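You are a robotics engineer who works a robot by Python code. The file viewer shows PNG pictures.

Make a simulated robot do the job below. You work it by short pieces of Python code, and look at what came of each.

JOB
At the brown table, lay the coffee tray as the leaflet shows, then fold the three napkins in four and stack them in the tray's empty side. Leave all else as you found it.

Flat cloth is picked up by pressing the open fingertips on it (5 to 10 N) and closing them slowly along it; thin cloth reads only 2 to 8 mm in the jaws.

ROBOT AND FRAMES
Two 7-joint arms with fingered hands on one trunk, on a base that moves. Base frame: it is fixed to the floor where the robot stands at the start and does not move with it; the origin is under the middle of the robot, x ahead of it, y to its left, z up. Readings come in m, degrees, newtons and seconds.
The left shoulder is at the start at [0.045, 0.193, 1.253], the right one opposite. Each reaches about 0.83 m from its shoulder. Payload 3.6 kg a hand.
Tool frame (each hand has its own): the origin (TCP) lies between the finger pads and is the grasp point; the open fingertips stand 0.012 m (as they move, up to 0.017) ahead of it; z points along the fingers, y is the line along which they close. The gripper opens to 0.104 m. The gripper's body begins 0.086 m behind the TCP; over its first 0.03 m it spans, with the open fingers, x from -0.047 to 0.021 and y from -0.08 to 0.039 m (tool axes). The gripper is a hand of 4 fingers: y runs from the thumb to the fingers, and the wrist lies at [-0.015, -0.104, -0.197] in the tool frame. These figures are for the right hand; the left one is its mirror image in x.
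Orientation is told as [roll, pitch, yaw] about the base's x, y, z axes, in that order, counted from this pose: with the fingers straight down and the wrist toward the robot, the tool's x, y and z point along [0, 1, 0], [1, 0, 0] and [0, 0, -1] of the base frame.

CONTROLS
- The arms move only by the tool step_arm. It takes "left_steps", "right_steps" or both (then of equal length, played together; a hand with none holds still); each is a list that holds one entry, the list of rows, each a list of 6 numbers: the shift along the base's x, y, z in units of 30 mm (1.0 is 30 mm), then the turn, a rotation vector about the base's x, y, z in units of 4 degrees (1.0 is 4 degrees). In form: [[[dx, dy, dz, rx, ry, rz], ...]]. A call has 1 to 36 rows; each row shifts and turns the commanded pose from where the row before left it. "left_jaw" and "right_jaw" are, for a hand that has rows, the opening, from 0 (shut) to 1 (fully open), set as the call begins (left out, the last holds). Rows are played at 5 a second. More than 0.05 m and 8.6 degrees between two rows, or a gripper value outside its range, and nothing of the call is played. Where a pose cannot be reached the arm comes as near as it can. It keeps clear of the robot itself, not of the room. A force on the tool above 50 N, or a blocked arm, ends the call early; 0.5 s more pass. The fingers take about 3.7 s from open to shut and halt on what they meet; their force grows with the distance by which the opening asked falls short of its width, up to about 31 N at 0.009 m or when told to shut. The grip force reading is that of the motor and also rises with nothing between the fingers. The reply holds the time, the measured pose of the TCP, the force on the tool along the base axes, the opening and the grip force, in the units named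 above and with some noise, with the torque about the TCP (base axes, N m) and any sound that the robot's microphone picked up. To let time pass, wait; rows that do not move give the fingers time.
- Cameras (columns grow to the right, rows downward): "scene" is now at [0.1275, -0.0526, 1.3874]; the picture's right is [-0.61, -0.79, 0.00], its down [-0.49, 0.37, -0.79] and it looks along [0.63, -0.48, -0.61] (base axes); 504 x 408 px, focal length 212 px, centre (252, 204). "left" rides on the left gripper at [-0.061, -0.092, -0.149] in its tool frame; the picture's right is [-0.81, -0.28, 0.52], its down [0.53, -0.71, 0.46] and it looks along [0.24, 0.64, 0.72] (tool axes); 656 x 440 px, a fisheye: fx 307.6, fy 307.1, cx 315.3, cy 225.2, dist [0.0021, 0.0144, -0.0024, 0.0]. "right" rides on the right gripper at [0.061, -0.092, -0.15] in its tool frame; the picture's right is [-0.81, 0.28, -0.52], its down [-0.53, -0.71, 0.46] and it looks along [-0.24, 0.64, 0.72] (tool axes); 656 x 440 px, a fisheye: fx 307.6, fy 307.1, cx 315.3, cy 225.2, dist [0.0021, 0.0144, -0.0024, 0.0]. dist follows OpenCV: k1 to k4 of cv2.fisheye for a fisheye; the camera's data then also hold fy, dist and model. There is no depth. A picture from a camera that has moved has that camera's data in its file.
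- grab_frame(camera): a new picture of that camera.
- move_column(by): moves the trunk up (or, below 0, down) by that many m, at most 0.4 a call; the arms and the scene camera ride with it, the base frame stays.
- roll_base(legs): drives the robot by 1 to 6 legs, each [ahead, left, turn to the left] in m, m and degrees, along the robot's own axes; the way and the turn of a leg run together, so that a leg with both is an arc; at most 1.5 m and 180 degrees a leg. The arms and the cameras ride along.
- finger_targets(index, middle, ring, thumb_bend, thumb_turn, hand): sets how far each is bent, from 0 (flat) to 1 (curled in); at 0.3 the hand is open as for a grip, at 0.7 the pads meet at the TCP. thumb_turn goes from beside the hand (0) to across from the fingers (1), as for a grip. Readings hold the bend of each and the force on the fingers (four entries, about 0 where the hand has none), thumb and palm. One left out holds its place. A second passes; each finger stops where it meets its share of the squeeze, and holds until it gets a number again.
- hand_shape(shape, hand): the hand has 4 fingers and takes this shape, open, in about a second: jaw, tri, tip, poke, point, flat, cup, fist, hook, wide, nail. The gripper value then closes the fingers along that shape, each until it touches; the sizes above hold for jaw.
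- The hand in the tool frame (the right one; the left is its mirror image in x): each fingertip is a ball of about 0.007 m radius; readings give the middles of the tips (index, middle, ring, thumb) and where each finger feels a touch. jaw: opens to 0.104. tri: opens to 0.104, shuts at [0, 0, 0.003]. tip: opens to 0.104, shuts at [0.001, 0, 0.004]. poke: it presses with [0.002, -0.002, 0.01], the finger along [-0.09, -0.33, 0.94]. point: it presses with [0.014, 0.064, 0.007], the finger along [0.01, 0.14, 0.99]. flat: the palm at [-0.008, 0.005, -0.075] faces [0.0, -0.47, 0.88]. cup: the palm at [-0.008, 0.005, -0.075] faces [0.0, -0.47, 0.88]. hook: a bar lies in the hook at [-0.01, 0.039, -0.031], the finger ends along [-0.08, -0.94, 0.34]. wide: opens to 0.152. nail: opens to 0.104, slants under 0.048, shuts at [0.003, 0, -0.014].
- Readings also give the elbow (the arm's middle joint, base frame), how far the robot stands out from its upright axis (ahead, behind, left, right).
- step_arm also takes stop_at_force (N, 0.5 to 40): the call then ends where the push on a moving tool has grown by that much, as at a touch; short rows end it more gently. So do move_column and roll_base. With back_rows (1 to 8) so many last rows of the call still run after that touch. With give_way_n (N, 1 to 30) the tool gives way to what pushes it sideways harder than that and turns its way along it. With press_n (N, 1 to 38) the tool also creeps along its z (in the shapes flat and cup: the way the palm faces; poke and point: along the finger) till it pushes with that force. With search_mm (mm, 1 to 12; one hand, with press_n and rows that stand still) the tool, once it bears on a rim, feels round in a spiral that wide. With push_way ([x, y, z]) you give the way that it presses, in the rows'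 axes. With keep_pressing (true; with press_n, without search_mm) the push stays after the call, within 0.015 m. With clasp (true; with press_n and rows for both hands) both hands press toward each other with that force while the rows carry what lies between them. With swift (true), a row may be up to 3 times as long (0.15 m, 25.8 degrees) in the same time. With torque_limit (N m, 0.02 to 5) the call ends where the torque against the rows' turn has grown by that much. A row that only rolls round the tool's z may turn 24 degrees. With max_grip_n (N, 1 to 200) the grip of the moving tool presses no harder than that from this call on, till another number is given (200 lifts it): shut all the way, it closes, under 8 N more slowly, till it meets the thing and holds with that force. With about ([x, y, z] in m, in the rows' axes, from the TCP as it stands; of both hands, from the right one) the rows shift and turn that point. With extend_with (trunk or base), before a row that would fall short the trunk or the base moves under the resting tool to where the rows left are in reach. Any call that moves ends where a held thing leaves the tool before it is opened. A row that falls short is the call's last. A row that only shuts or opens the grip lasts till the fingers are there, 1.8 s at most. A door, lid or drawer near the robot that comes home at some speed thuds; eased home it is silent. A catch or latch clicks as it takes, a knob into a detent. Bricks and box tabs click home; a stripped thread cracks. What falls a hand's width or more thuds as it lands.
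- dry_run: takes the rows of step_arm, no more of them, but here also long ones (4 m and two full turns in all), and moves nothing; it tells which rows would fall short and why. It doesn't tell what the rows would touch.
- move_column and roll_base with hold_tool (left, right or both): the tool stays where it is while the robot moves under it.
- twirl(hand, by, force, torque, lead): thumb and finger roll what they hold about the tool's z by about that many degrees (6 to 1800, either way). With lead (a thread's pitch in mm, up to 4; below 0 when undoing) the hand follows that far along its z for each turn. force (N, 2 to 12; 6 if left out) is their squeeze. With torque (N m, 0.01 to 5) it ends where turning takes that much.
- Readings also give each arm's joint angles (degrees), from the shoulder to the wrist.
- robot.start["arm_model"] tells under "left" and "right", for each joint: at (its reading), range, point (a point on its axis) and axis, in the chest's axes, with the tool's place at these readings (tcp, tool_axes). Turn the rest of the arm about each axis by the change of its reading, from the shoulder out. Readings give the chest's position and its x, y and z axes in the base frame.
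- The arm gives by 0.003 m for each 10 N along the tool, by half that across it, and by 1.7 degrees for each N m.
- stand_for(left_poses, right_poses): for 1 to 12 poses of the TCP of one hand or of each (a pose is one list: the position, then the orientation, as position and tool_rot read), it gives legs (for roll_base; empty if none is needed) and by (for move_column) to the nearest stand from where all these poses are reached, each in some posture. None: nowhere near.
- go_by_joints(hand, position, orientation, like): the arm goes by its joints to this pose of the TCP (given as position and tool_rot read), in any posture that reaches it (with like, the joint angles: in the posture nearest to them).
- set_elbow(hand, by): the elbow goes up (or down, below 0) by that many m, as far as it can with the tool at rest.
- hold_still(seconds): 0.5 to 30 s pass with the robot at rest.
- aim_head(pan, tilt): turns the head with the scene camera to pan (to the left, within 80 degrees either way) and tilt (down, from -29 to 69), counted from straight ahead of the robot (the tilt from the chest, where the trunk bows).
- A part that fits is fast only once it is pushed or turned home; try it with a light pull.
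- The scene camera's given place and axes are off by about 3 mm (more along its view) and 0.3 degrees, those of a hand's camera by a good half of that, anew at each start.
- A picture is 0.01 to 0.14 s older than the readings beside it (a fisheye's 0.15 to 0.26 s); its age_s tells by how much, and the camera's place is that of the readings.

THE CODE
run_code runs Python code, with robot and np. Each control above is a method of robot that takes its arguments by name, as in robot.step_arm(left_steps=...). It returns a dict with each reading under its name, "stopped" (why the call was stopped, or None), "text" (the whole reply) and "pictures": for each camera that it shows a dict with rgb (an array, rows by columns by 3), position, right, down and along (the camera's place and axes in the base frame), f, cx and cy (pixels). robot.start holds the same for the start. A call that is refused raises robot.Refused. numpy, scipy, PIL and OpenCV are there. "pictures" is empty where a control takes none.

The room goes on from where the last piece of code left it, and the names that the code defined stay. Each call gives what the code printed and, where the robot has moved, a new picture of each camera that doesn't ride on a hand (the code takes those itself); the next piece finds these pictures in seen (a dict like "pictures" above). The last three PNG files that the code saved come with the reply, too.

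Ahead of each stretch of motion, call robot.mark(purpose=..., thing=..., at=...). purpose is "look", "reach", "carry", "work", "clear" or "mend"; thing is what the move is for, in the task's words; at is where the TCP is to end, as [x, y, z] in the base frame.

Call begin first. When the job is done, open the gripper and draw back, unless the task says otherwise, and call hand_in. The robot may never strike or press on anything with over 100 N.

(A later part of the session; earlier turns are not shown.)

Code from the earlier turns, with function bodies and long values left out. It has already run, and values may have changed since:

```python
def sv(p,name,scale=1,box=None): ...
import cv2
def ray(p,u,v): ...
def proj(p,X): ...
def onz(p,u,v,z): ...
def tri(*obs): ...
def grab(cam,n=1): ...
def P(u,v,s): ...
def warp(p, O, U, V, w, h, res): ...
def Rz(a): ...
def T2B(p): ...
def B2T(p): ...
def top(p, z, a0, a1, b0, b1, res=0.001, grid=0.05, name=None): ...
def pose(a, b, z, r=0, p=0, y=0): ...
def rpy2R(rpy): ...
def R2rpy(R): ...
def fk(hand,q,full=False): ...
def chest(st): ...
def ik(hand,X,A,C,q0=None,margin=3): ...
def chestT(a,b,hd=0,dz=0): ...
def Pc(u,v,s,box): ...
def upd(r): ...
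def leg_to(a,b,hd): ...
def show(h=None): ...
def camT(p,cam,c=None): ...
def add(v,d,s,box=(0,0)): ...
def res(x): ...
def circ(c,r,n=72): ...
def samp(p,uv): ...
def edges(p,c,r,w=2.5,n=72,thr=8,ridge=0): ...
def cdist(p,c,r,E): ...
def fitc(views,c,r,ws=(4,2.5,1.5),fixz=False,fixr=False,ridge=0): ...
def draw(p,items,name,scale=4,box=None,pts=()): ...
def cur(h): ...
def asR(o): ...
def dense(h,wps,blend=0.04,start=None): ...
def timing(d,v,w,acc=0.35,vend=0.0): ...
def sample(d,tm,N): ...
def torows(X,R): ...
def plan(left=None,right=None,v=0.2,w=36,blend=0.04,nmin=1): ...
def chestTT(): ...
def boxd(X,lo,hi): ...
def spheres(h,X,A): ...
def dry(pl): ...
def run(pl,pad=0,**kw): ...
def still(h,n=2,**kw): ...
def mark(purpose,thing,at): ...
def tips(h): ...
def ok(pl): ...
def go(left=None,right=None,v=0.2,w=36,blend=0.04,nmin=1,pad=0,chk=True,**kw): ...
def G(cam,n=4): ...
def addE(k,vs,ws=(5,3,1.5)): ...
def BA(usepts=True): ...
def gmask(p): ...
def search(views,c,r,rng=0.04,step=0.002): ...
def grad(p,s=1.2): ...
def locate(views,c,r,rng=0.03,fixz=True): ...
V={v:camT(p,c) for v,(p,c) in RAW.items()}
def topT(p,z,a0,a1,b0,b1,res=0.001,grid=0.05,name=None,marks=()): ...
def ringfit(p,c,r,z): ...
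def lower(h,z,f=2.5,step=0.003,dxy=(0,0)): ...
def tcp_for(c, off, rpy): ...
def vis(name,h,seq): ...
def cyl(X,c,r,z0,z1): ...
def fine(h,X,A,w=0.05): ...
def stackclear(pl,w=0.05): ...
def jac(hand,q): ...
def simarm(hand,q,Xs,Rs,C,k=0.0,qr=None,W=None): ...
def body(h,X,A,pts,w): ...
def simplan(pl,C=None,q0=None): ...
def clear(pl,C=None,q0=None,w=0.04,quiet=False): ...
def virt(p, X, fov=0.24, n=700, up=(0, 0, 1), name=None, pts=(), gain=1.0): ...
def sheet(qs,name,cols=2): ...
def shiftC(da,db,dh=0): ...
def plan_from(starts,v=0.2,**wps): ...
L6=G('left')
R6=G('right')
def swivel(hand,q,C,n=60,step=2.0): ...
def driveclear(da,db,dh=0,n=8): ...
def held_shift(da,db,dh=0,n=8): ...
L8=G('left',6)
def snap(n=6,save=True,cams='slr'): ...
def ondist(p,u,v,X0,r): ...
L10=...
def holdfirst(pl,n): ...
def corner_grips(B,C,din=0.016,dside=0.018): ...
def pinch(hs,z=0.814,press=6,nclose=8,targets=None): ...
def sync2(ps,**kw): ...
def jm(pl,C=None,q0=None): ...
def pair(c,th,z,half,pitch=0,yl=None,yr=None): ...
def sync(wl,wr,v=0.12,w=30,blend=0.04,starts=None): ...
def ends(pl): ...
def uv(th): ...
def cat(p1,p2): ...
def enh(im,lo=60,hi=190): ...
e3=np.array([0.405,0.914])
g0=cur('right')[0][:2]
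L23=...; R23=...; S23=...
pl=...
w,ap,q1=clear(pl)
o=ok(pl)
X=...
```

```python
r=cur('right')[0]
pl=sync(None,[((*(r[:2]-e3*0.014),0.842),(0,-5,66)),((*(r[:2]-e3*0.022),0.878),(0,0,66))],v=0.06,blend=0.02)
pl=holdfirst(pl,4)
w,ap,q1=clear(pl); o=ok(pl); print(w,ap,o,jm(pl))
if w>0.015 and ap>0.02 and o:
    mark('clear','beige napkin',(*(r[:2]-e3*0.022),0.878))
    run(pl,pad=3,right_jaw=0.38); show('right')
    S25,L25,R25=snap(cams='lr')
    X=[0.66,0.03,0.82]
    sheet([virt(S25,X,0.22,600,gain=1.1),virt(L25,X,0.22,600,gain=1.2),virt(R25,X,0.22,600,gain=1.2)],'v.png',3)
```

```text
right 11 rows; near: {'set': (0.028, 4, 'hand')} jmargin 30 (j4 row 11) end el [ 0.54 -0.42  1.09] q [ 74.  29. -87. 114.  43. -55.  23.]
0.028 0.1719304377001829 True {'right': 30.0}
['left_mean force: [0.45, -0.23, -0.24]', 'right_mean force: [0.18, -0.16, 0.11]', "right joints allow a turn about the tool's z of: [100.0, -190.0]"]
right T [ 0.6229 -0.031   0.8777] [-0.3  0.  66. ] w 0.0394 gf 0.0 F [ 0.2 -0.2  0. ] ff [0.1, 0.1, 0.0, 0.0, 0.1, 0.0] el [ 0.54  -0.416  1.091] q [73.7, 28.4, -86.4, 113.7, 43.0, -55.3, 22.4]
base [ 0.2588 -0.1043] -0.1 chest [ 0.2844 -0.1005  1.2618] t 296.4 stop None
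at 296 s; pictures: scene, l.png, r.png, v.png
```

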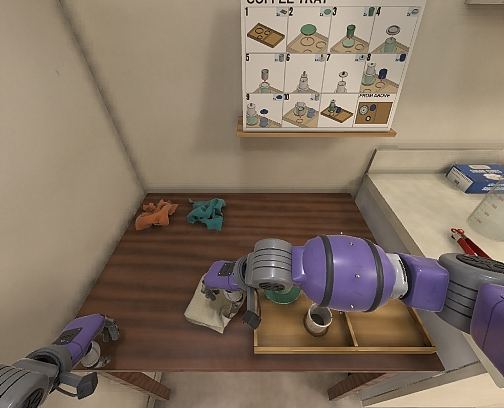

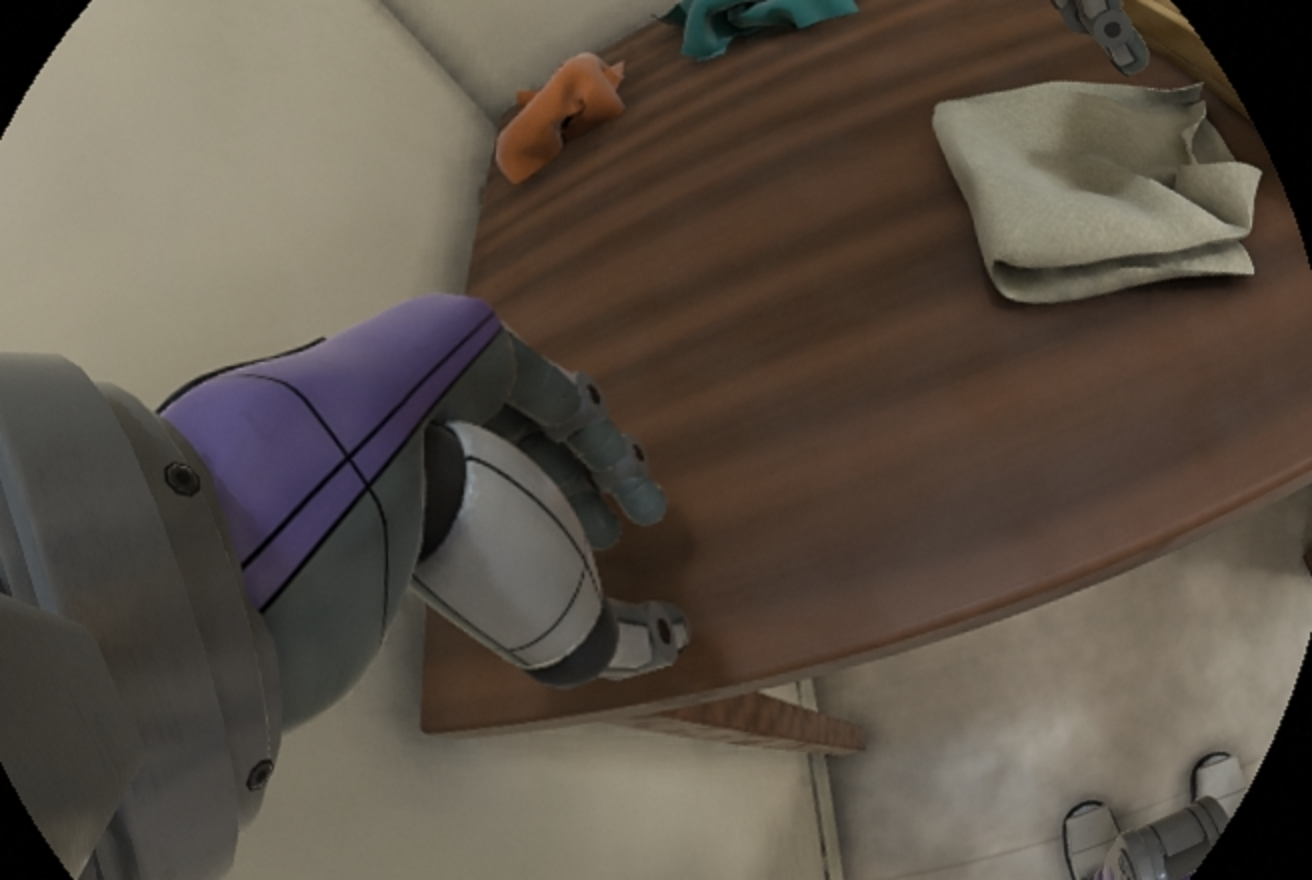

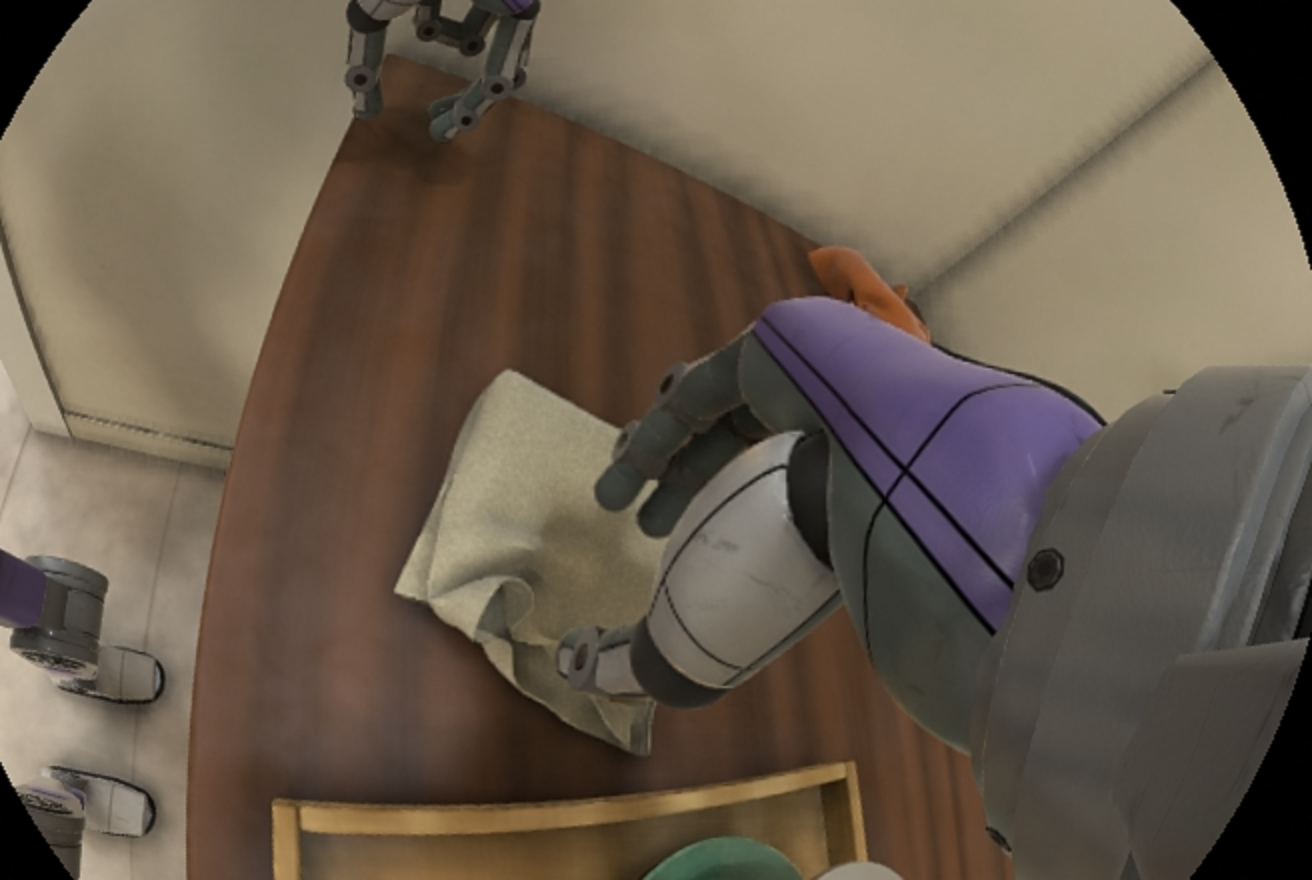

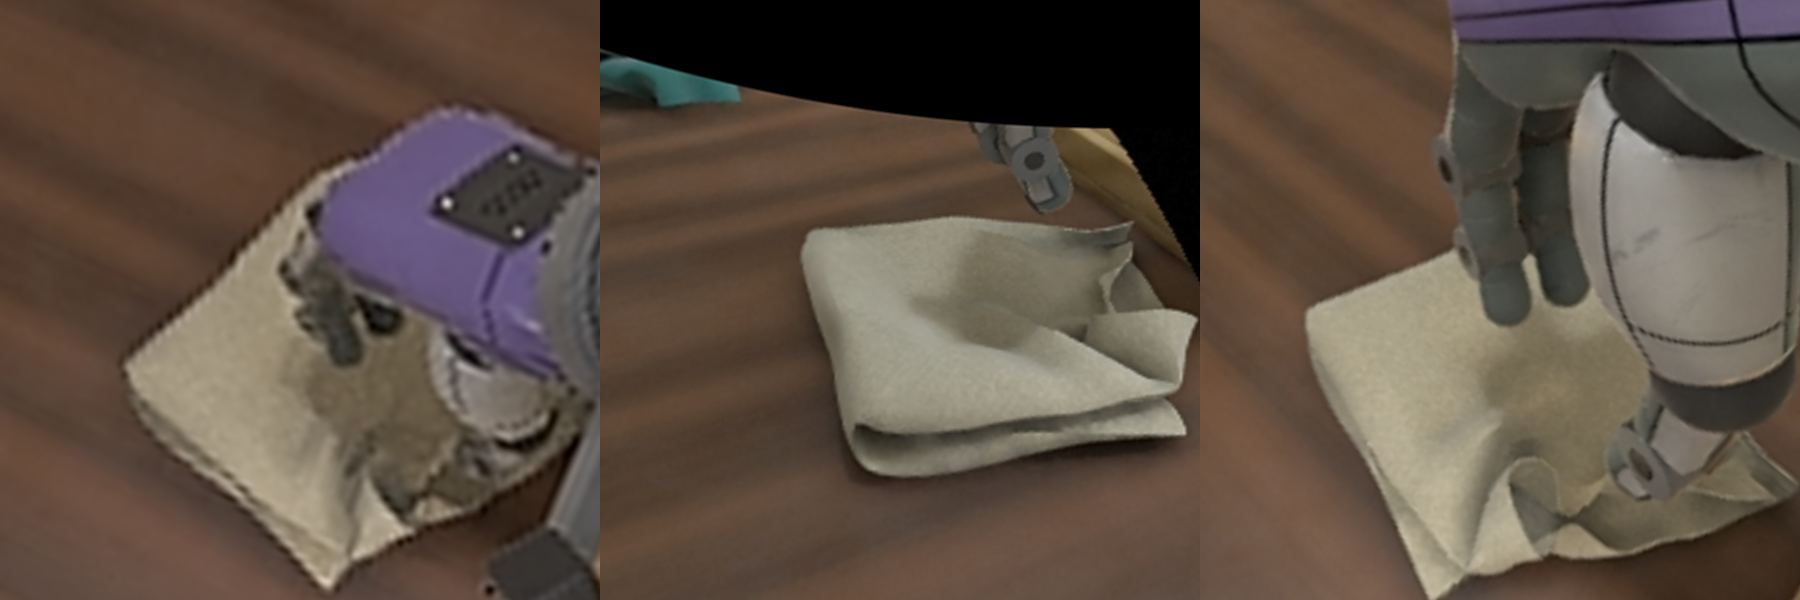

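```python
S25,L25,R25=snap(n=10,save=False)
sheet([enh(topT(p,0.812,0.54,0.76,-0.11,0.13,res=0.0004,grid=0.02),40,190) for p in (L25,S25,R25)],'v.png',3)
X=[0.63,-0.03,0.82]
sheet([enh(virt(p,X,0.15,800)['show'],40,190) for p in (L25,R25)],'w.png',2)
```

```text
at 296 s; pictures: v.png, w.png
```

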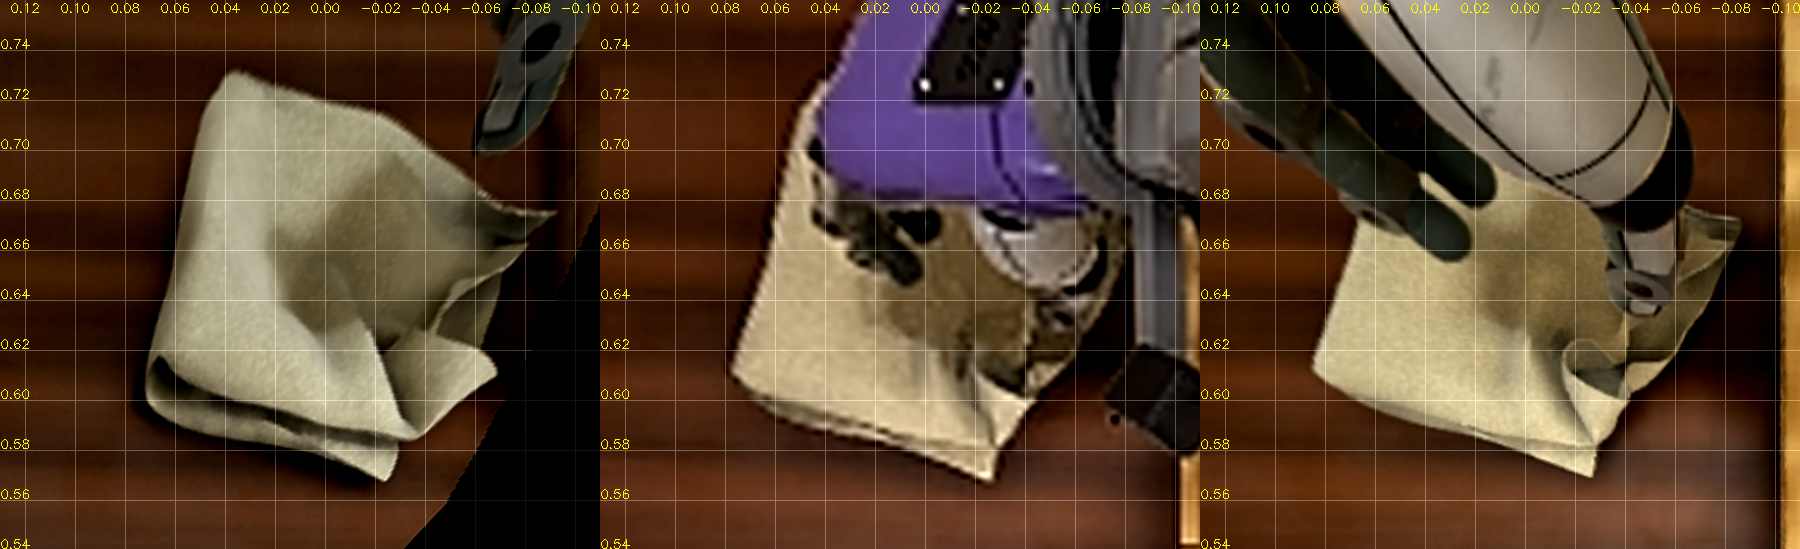

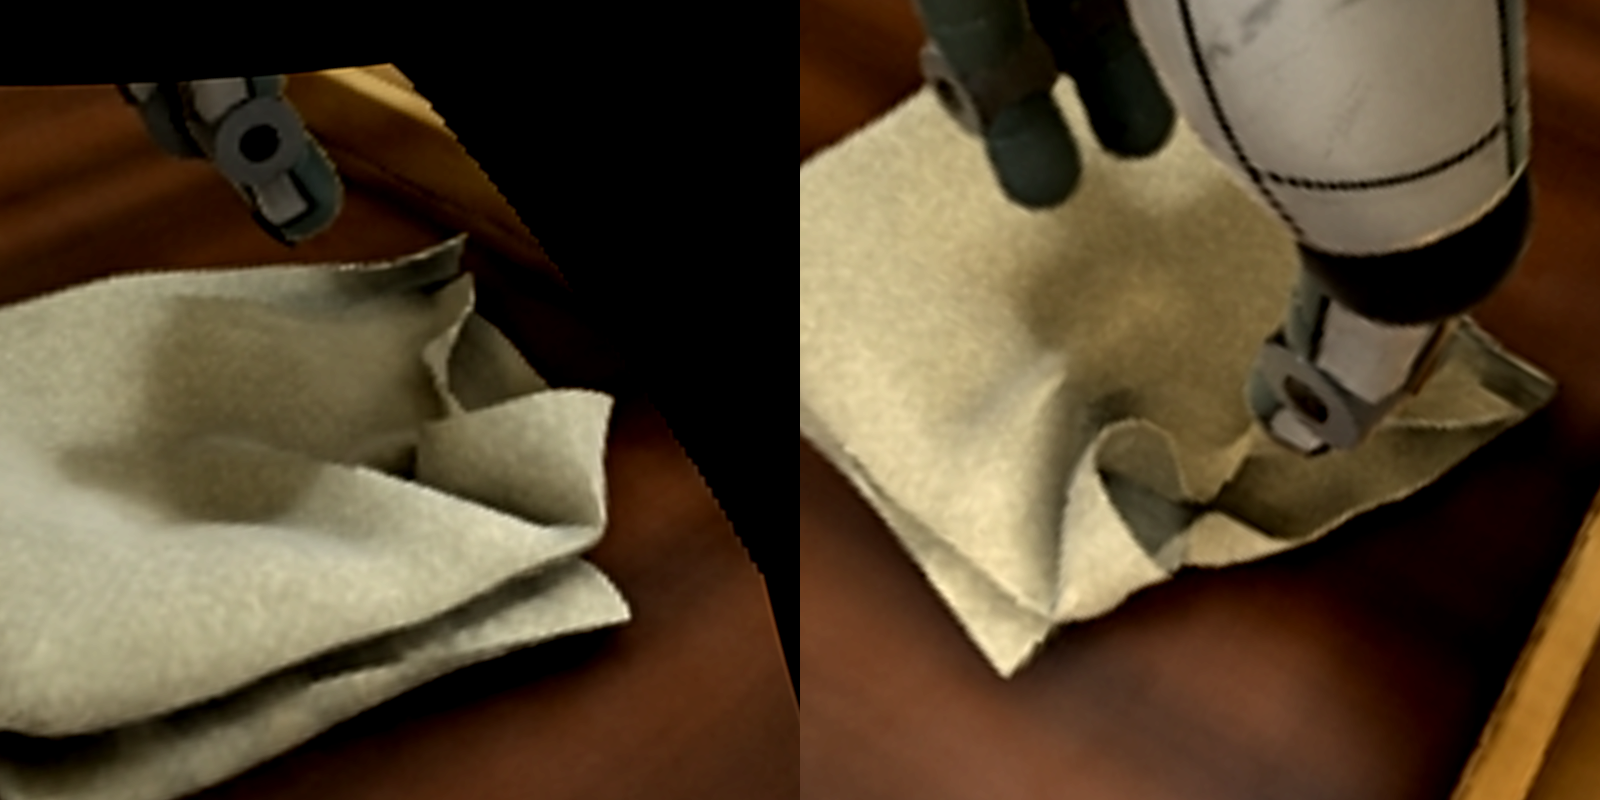

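```python
e4=np.array([np.cos(np.radians(76)),np.sin(np.radians(76))]); gF=np.array([0.668,0.061])-e4*0.009
pl=sync(None,[((*(gF-e4*0.01),0.868),(0,0,74)),((*gF,0.845),(0,0,76)),((*gF,0.822),None)],v=0.10,blend=0.02)
w,ap,q1=clear(pl); o=ok(pl); print(w,ap,o,jm(pl))
if w>0.015 and ap>0.02 and o:
    mark('reach','folded beige napkin',(*gF,0.814))
    run(pl,right_jaw=0.36)
    still('right',5,press_n=5); show('right')
    still('right',10,press_n=5,max_grip_n=6,right_jaw=0); show('right')
    S26,L26,R26=snap(cams='lr')
```

```text
right 9 rows; near: {} jmargin 30 (j4 row 0) end el [ 0.56 -0.32  1.08] q [ 75.  10. -90.  83.  58. -44.  -0.]
0.037 0.12359255383866395 True {'right': 30.0}
["right joints allow a turn about the tool's z of: [110.0, -70.0]"]
['left_mean force: [0.37, 0.01, -0.33]', 'right_mean force: [0.14, -0.14, 0.69]', "right joints allow a turn about the tool's z of: [110.0, -70.0]"] None
right T [0.6656 0.053  0.8133] [ 0.3 -0.1 76.1] w 0.0386 gf 0.1 F [ 0.3 -0.4  3.2] ff [0.0, 0.1, 0.0, 0.1, 0.1, 0.1] el [ 0.56  -0.317  1.078] q [74.3, 9.7, -90.4, 81.6, 58.1, -42.4, -1.5]
base [ 0.2588 -0.1043] -0.1 chest [ 0.284  -0.1005  1.2621] t 299.9 stop None
['left_mean force: [0.4, 0.02, -0.31]', 'right_mean force: [0.33, 0.32, 4.77]', "right joints allow a turn about the tool's z of: [110.0, -70.0]"] None
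right T [0.6663 0.0536 0.814 ] [ 0.3 -0.2 76.1] w 0.0 gf 6.2 F [-0.   0.6  4.4] ff [0.1, 0.0, 0.0, 0.0, 0.1, 0.0] el [ 0.561 -0.316  1.079] q [74.3, 9.7, -90.3, 81.5, 58.2, -42.3, -1.7]
base [ 0.2588 -0.1043] -0.1 chest [ 0.2841 -0.1005  1.262 ] t 303.7 stop None
at 304 s; pictures: scene, l.png, r.png
```

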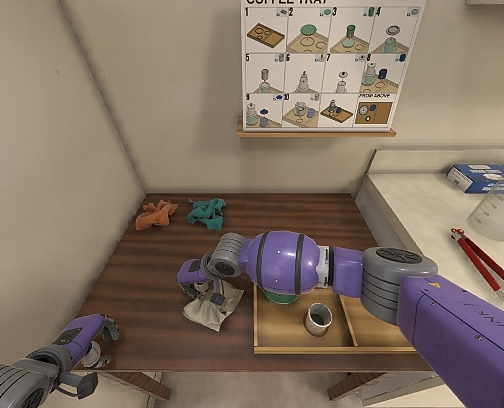

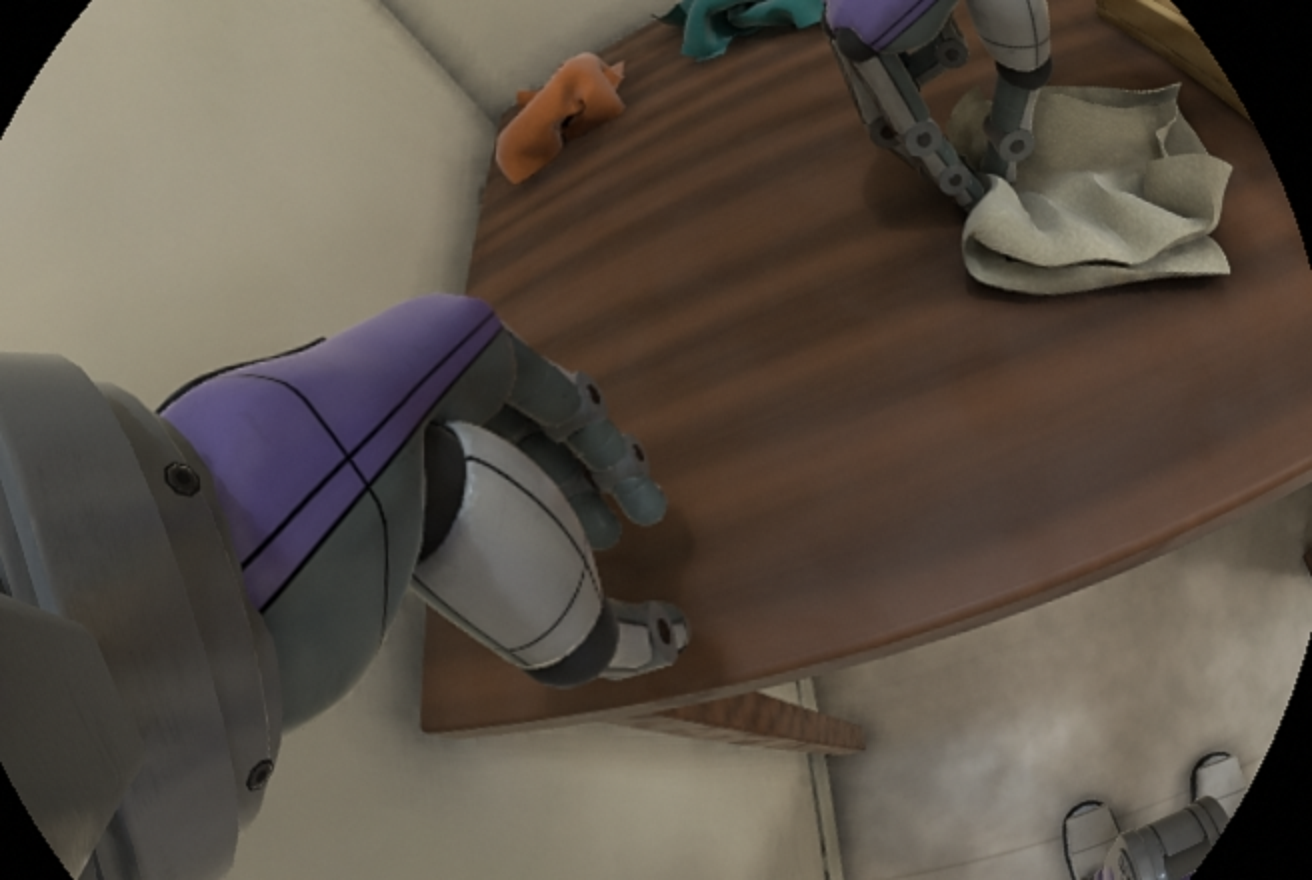

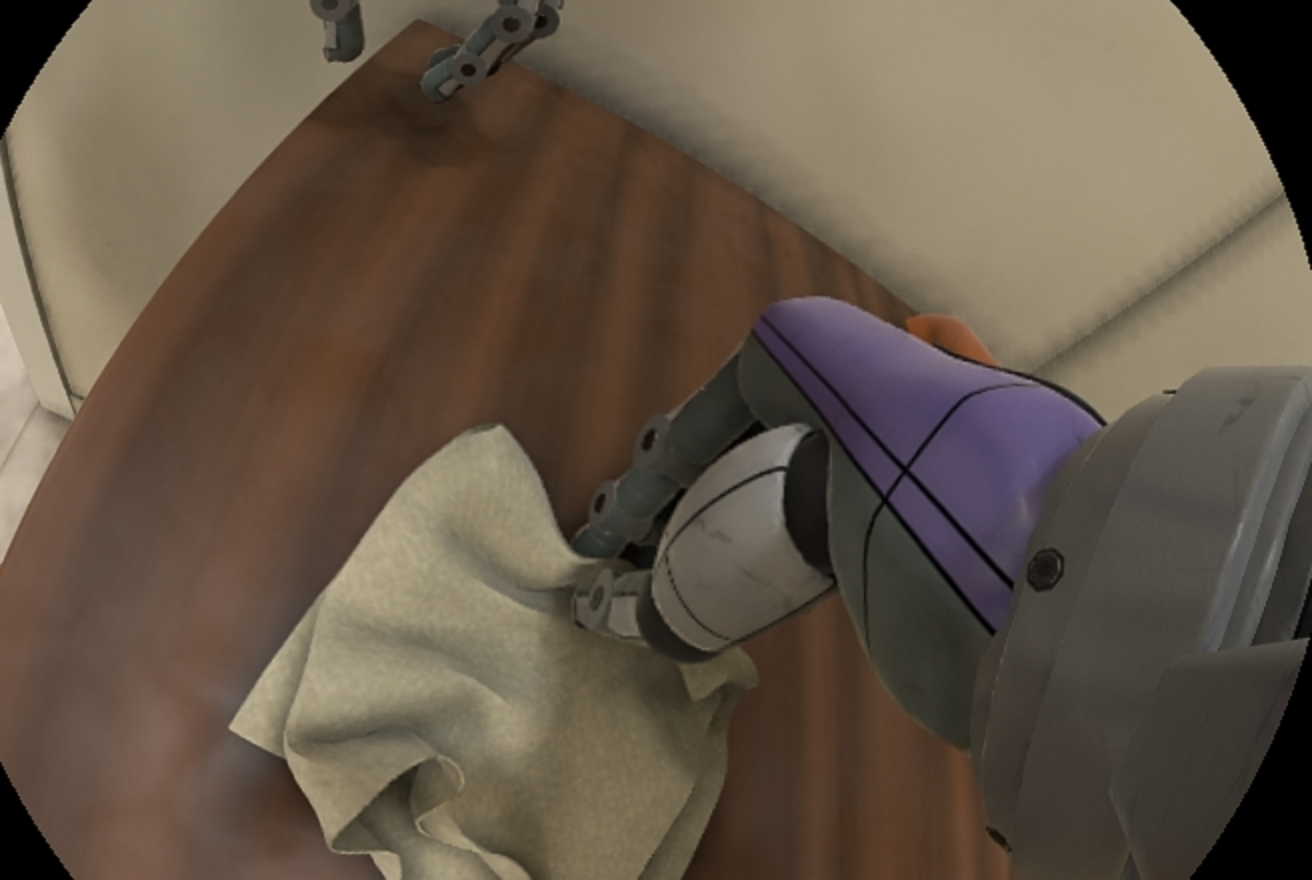

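```python
wp1=[((0.664,0.040,0.865),None),((0.70,0.025,0.945),(0,-5,65))]
wp2=[((0.84,-0.05,0.985),(0,-10,35)),((0.86,-0.25,0.985),(0,-10,10)),((0.80,-0.41,0.975),(0,-5,0)),((0.74,-0.422,0.94),(0,0,0))]
full=sync(None,wp1+wp2+[((0.72,-0.422,0.90),None),((0.61,-0.422,0.835),None)],v=0.2); clear(full); print(jm(full))
pl=sync(None,wp1,v=0.09); o=ok(pl)
if o:
    mark('carry','folded beige napkin',(0.61,-0.422,0.835))
    run(pl,pad=2); show('right')
    S27,L27,R27=snap()
```

```text
right 26 rows; near: {'set': (0.031, 0, 'fore'), 'tray': (0.028, 26, 'fing')} jmargin 20 (j4 row 26) end el [ 0.34 -0.6   1.2 ] q [ 46.  84. -74. 124.   9. -41.  81.]
{'right': 20.0}
['left_mean force: [0.26, 0.04, -0.23]', 'right_mean force: [0.12, -0.16, 0.08]', "right joints allow a turn about the tool's z of: [160.0, -120.0]"]
right T [0.6999 0.0233 0.9428] [-0.1 -4.9 65. ] w 0.0 gf 5.9 F [ 0.1 -0.2 -0.3] ff [0.0, 0.0, 0.0, 0.1, 0.1, 0.1] el [ 0.577 -0.369  1.124] q [82.2, 19.3, -81.3, 100.3, 54.2, -53.1, 16.6]
base [ 0.2588 -0.1043] -0.1 chest [ 0.2842 -0.1005  1.2622] t 306.2 stop None
at 307 s; pictures: scene, s.png, l.png, r.png
```

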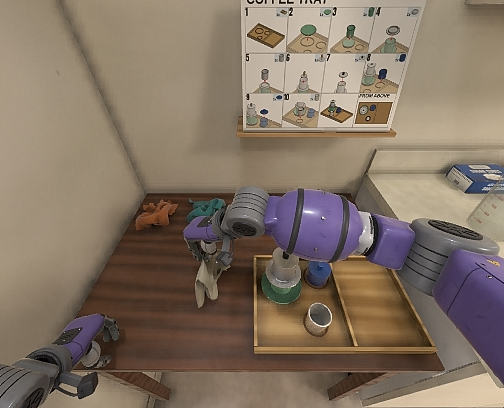

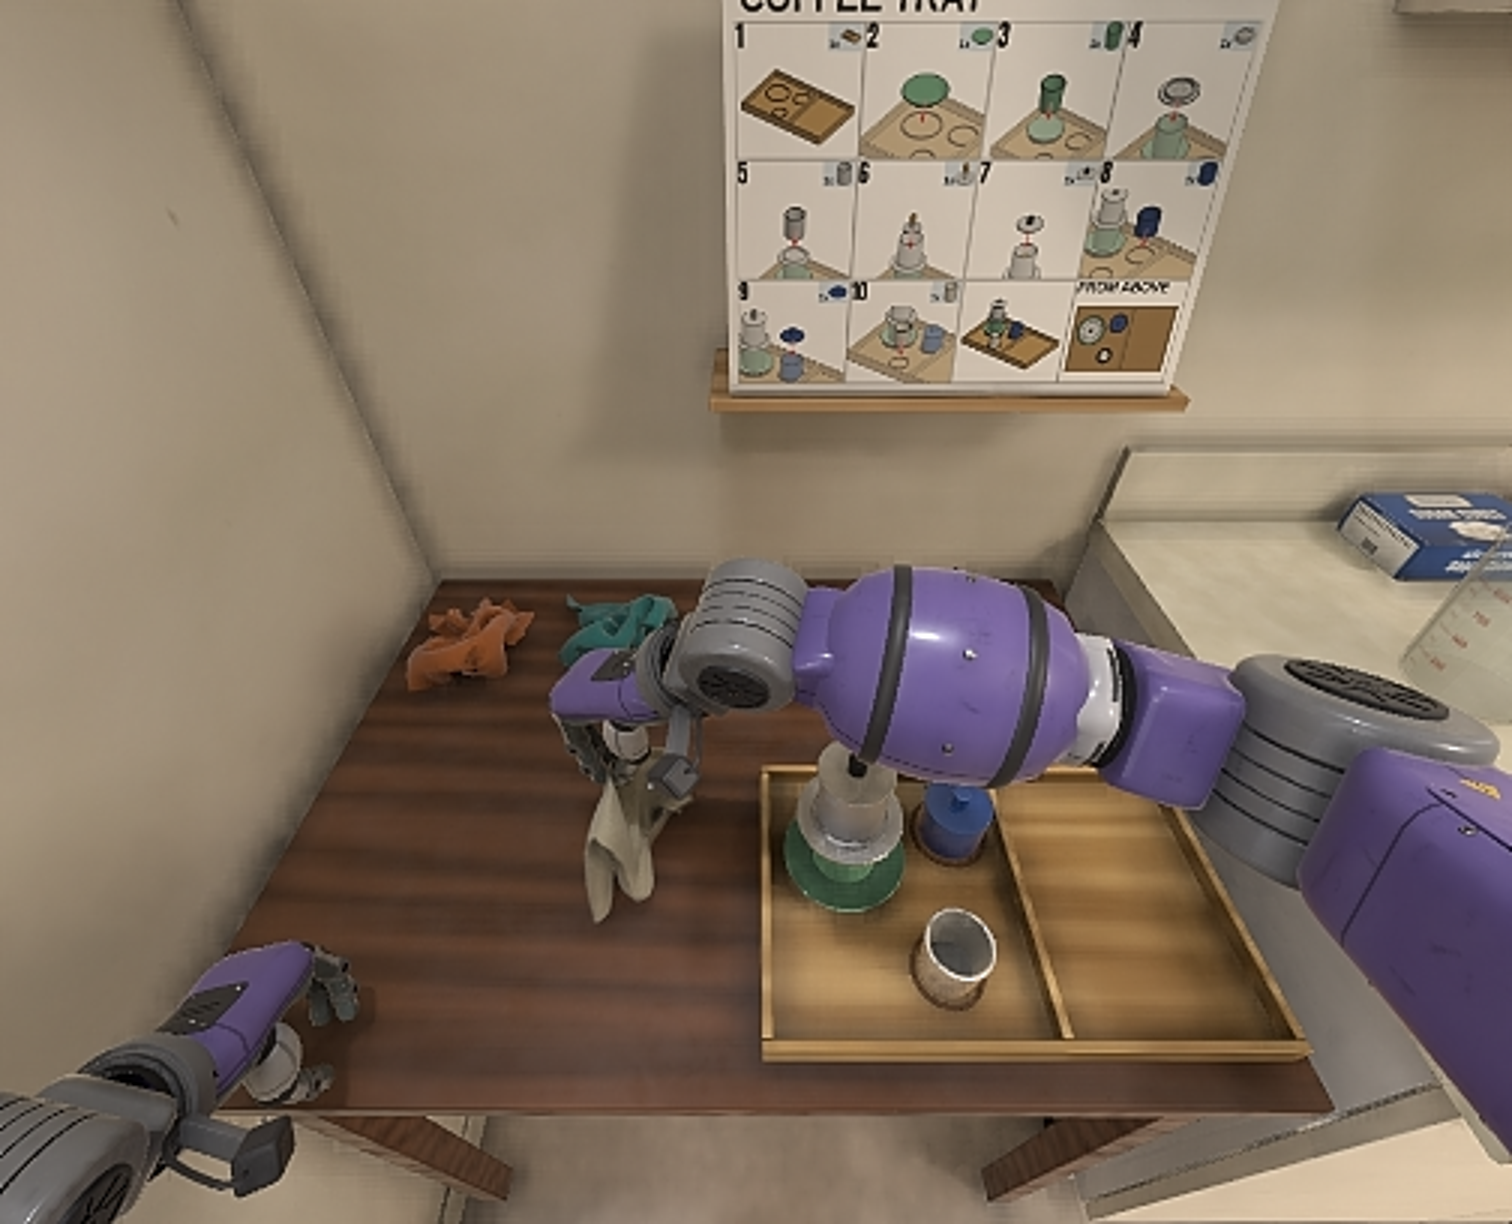

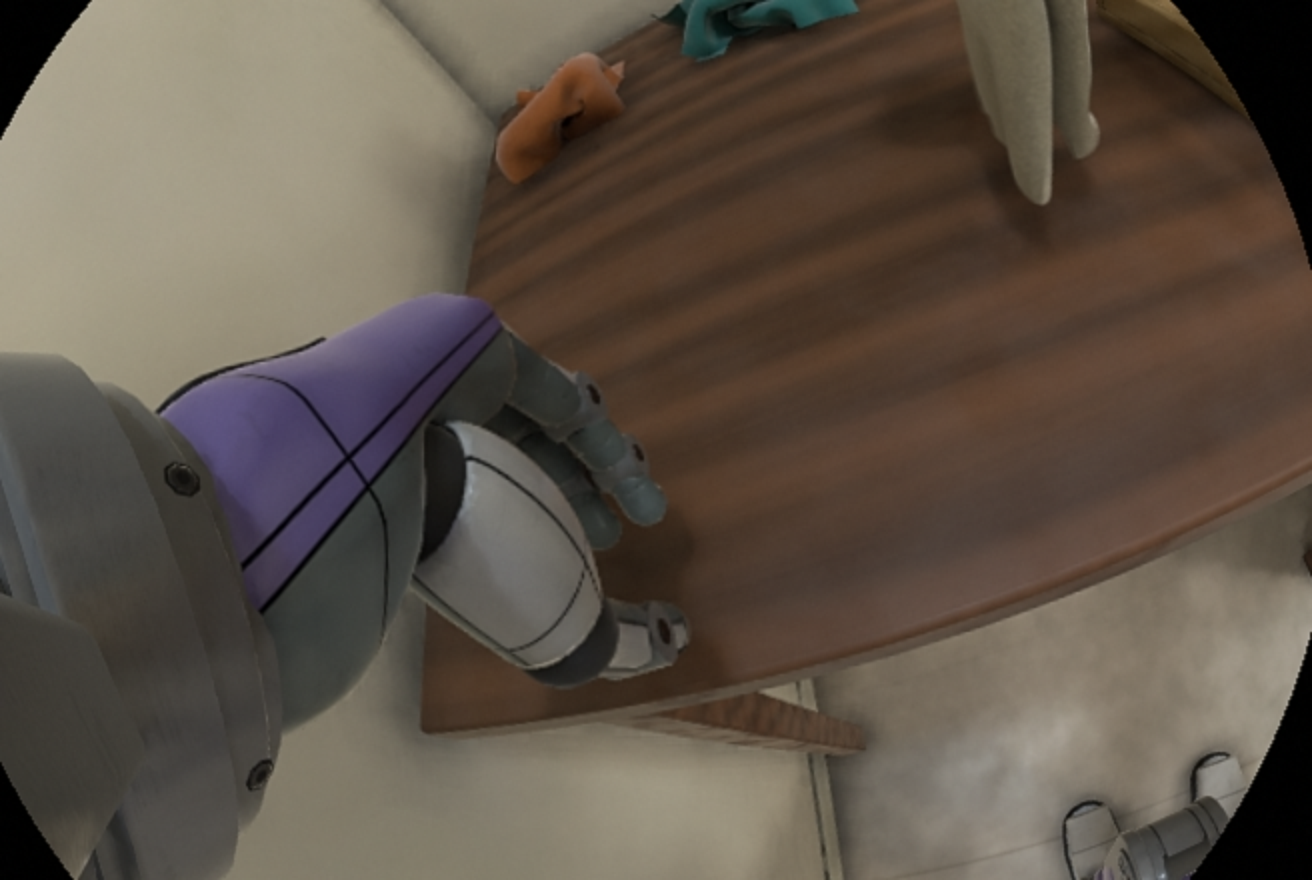

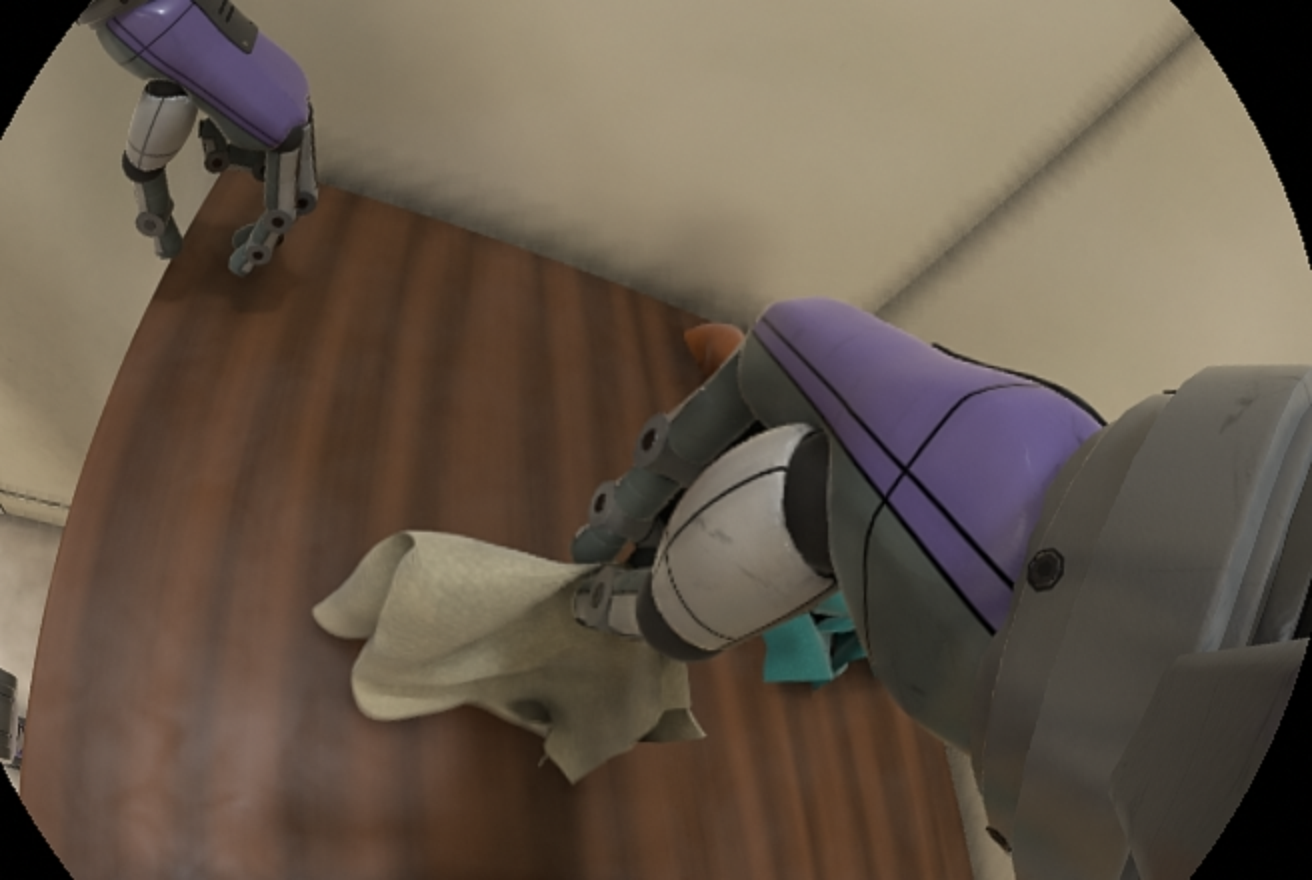

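```python
X=[0.36,-0.66,1.1]
qs=[]
for k,p in list(V.items())+[('L8',L8),('L10',L10),('L6',L6),('R6',R6)]:
    d=np.array(X)-p['position']; ang=np.degrees(np.arccos(d@p['along']/np.linalg.norm(d)))
    print(k,round(ang),np.round(p['position'],2))
    if ang<60:
        q=virt(p,X,0.7,500,pts=[(0.34,-0.6,1.2),(0.34,-0.66,1.14),(0.34,-0.66,0.915)]); cv2.putText(q['show'],k,(5,20),0,0.7,(255,255,0),2); qs.append(q)
print(robot.start['pictures']['scene']['position'])
if qs: sheet(qs,'v.png',3)
```

```text
S0 50 [ 0.14 -0.    1.39]
S1 54 [ 0.48 -0.22  1.39]
L0 119 [0.39 0.07 1.11]
L1 127 [ 0.74 -0.25  1.11]
R0 79 [ 0.3  -0.22  1.17]
R1 96 [ 0.55 -0.48  1.17]
S2 81 [ 0.49 -0.17  1.38]
L4 101 [0.69 0.01 1.11]
R4 122 [ 0.93 -0.28  0.96]
S4 81 [ 0.49 -0.17  1.38]
L2 101 [0.69 0.01 1.11]
L8 68 [0.65 0.22 1.1 ]
L10 84 [0.71 0.1  1.11]
L6 99 [0.76 0.09 1.1 ]
R6 93 [ 1.   -0.06  0.96]
[ 0.1275 -0.0526  1.3874]
at 307 s; pictures: v.png
```

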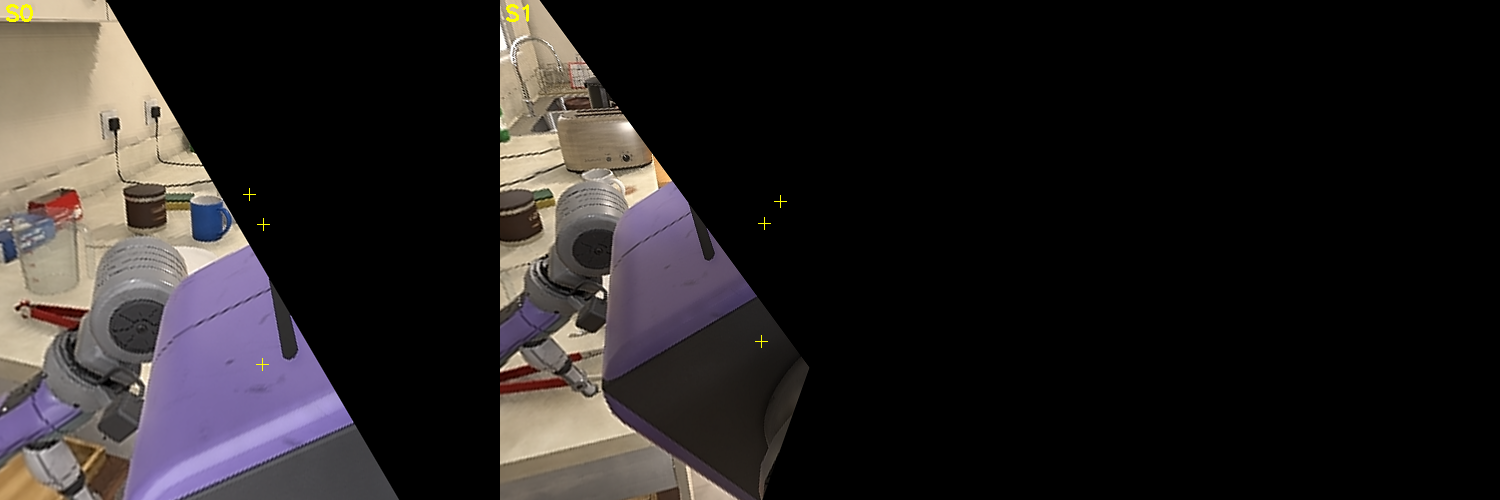

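```python
wp2=[((0.84,-0.05,0.99),(0,-10,35)),((0.86,-0.25,0.995),(0,-10,10)),((0.80,-0.41,0.985),(0,-5,0)),((0.725,-0.422,0.96),(0,0,0))]
pl=sync(None,wp2,v=0.18,blend=0.08); w,ap,q1=clear(pl); o=ok(pl); print(w,ap,o,jm(pl))
if w>0.02 and o:
    run(pl,pad=3); show('right')
    S28,L28,R28=snap(cams='sr')
```

```text
right 20 rows; near: {} jmargin 27 (j4 row 20) end el [ 0.38 -0.59  1.21] q [ 69.  78. -65. 117.  49. -54.  50.]
0.064 0.18514971005976638 True {'right': 27.0}
['left_mean force: [0.39, -0.24, -0.13]', 'right_mean force: [0.15, -0.15, 0.01]', "right joints allow a turn about the tool's z of: [130.0, -200.0]"]
right T [ 0.7245 -0.4214  0.96  ] [-0.2  0.1 -0.1] w 0.0 gf 6.2 F [0.3 0.  0. ] ff [0.0, 0.0, 0.0, 0.1, 0.0, 0.1] el [ 0.382 -0.592  1.204] q [67.1, 77.5, -62.6, 117.6, 48.7, -55.2, 49.4]
base [ 0.2588 -0.1043] -0.1 chest [ 0.2842 -0.1004  1.2622] t 311.9 stop None
at 313 s; pictures: scene, s.png, r.png
```

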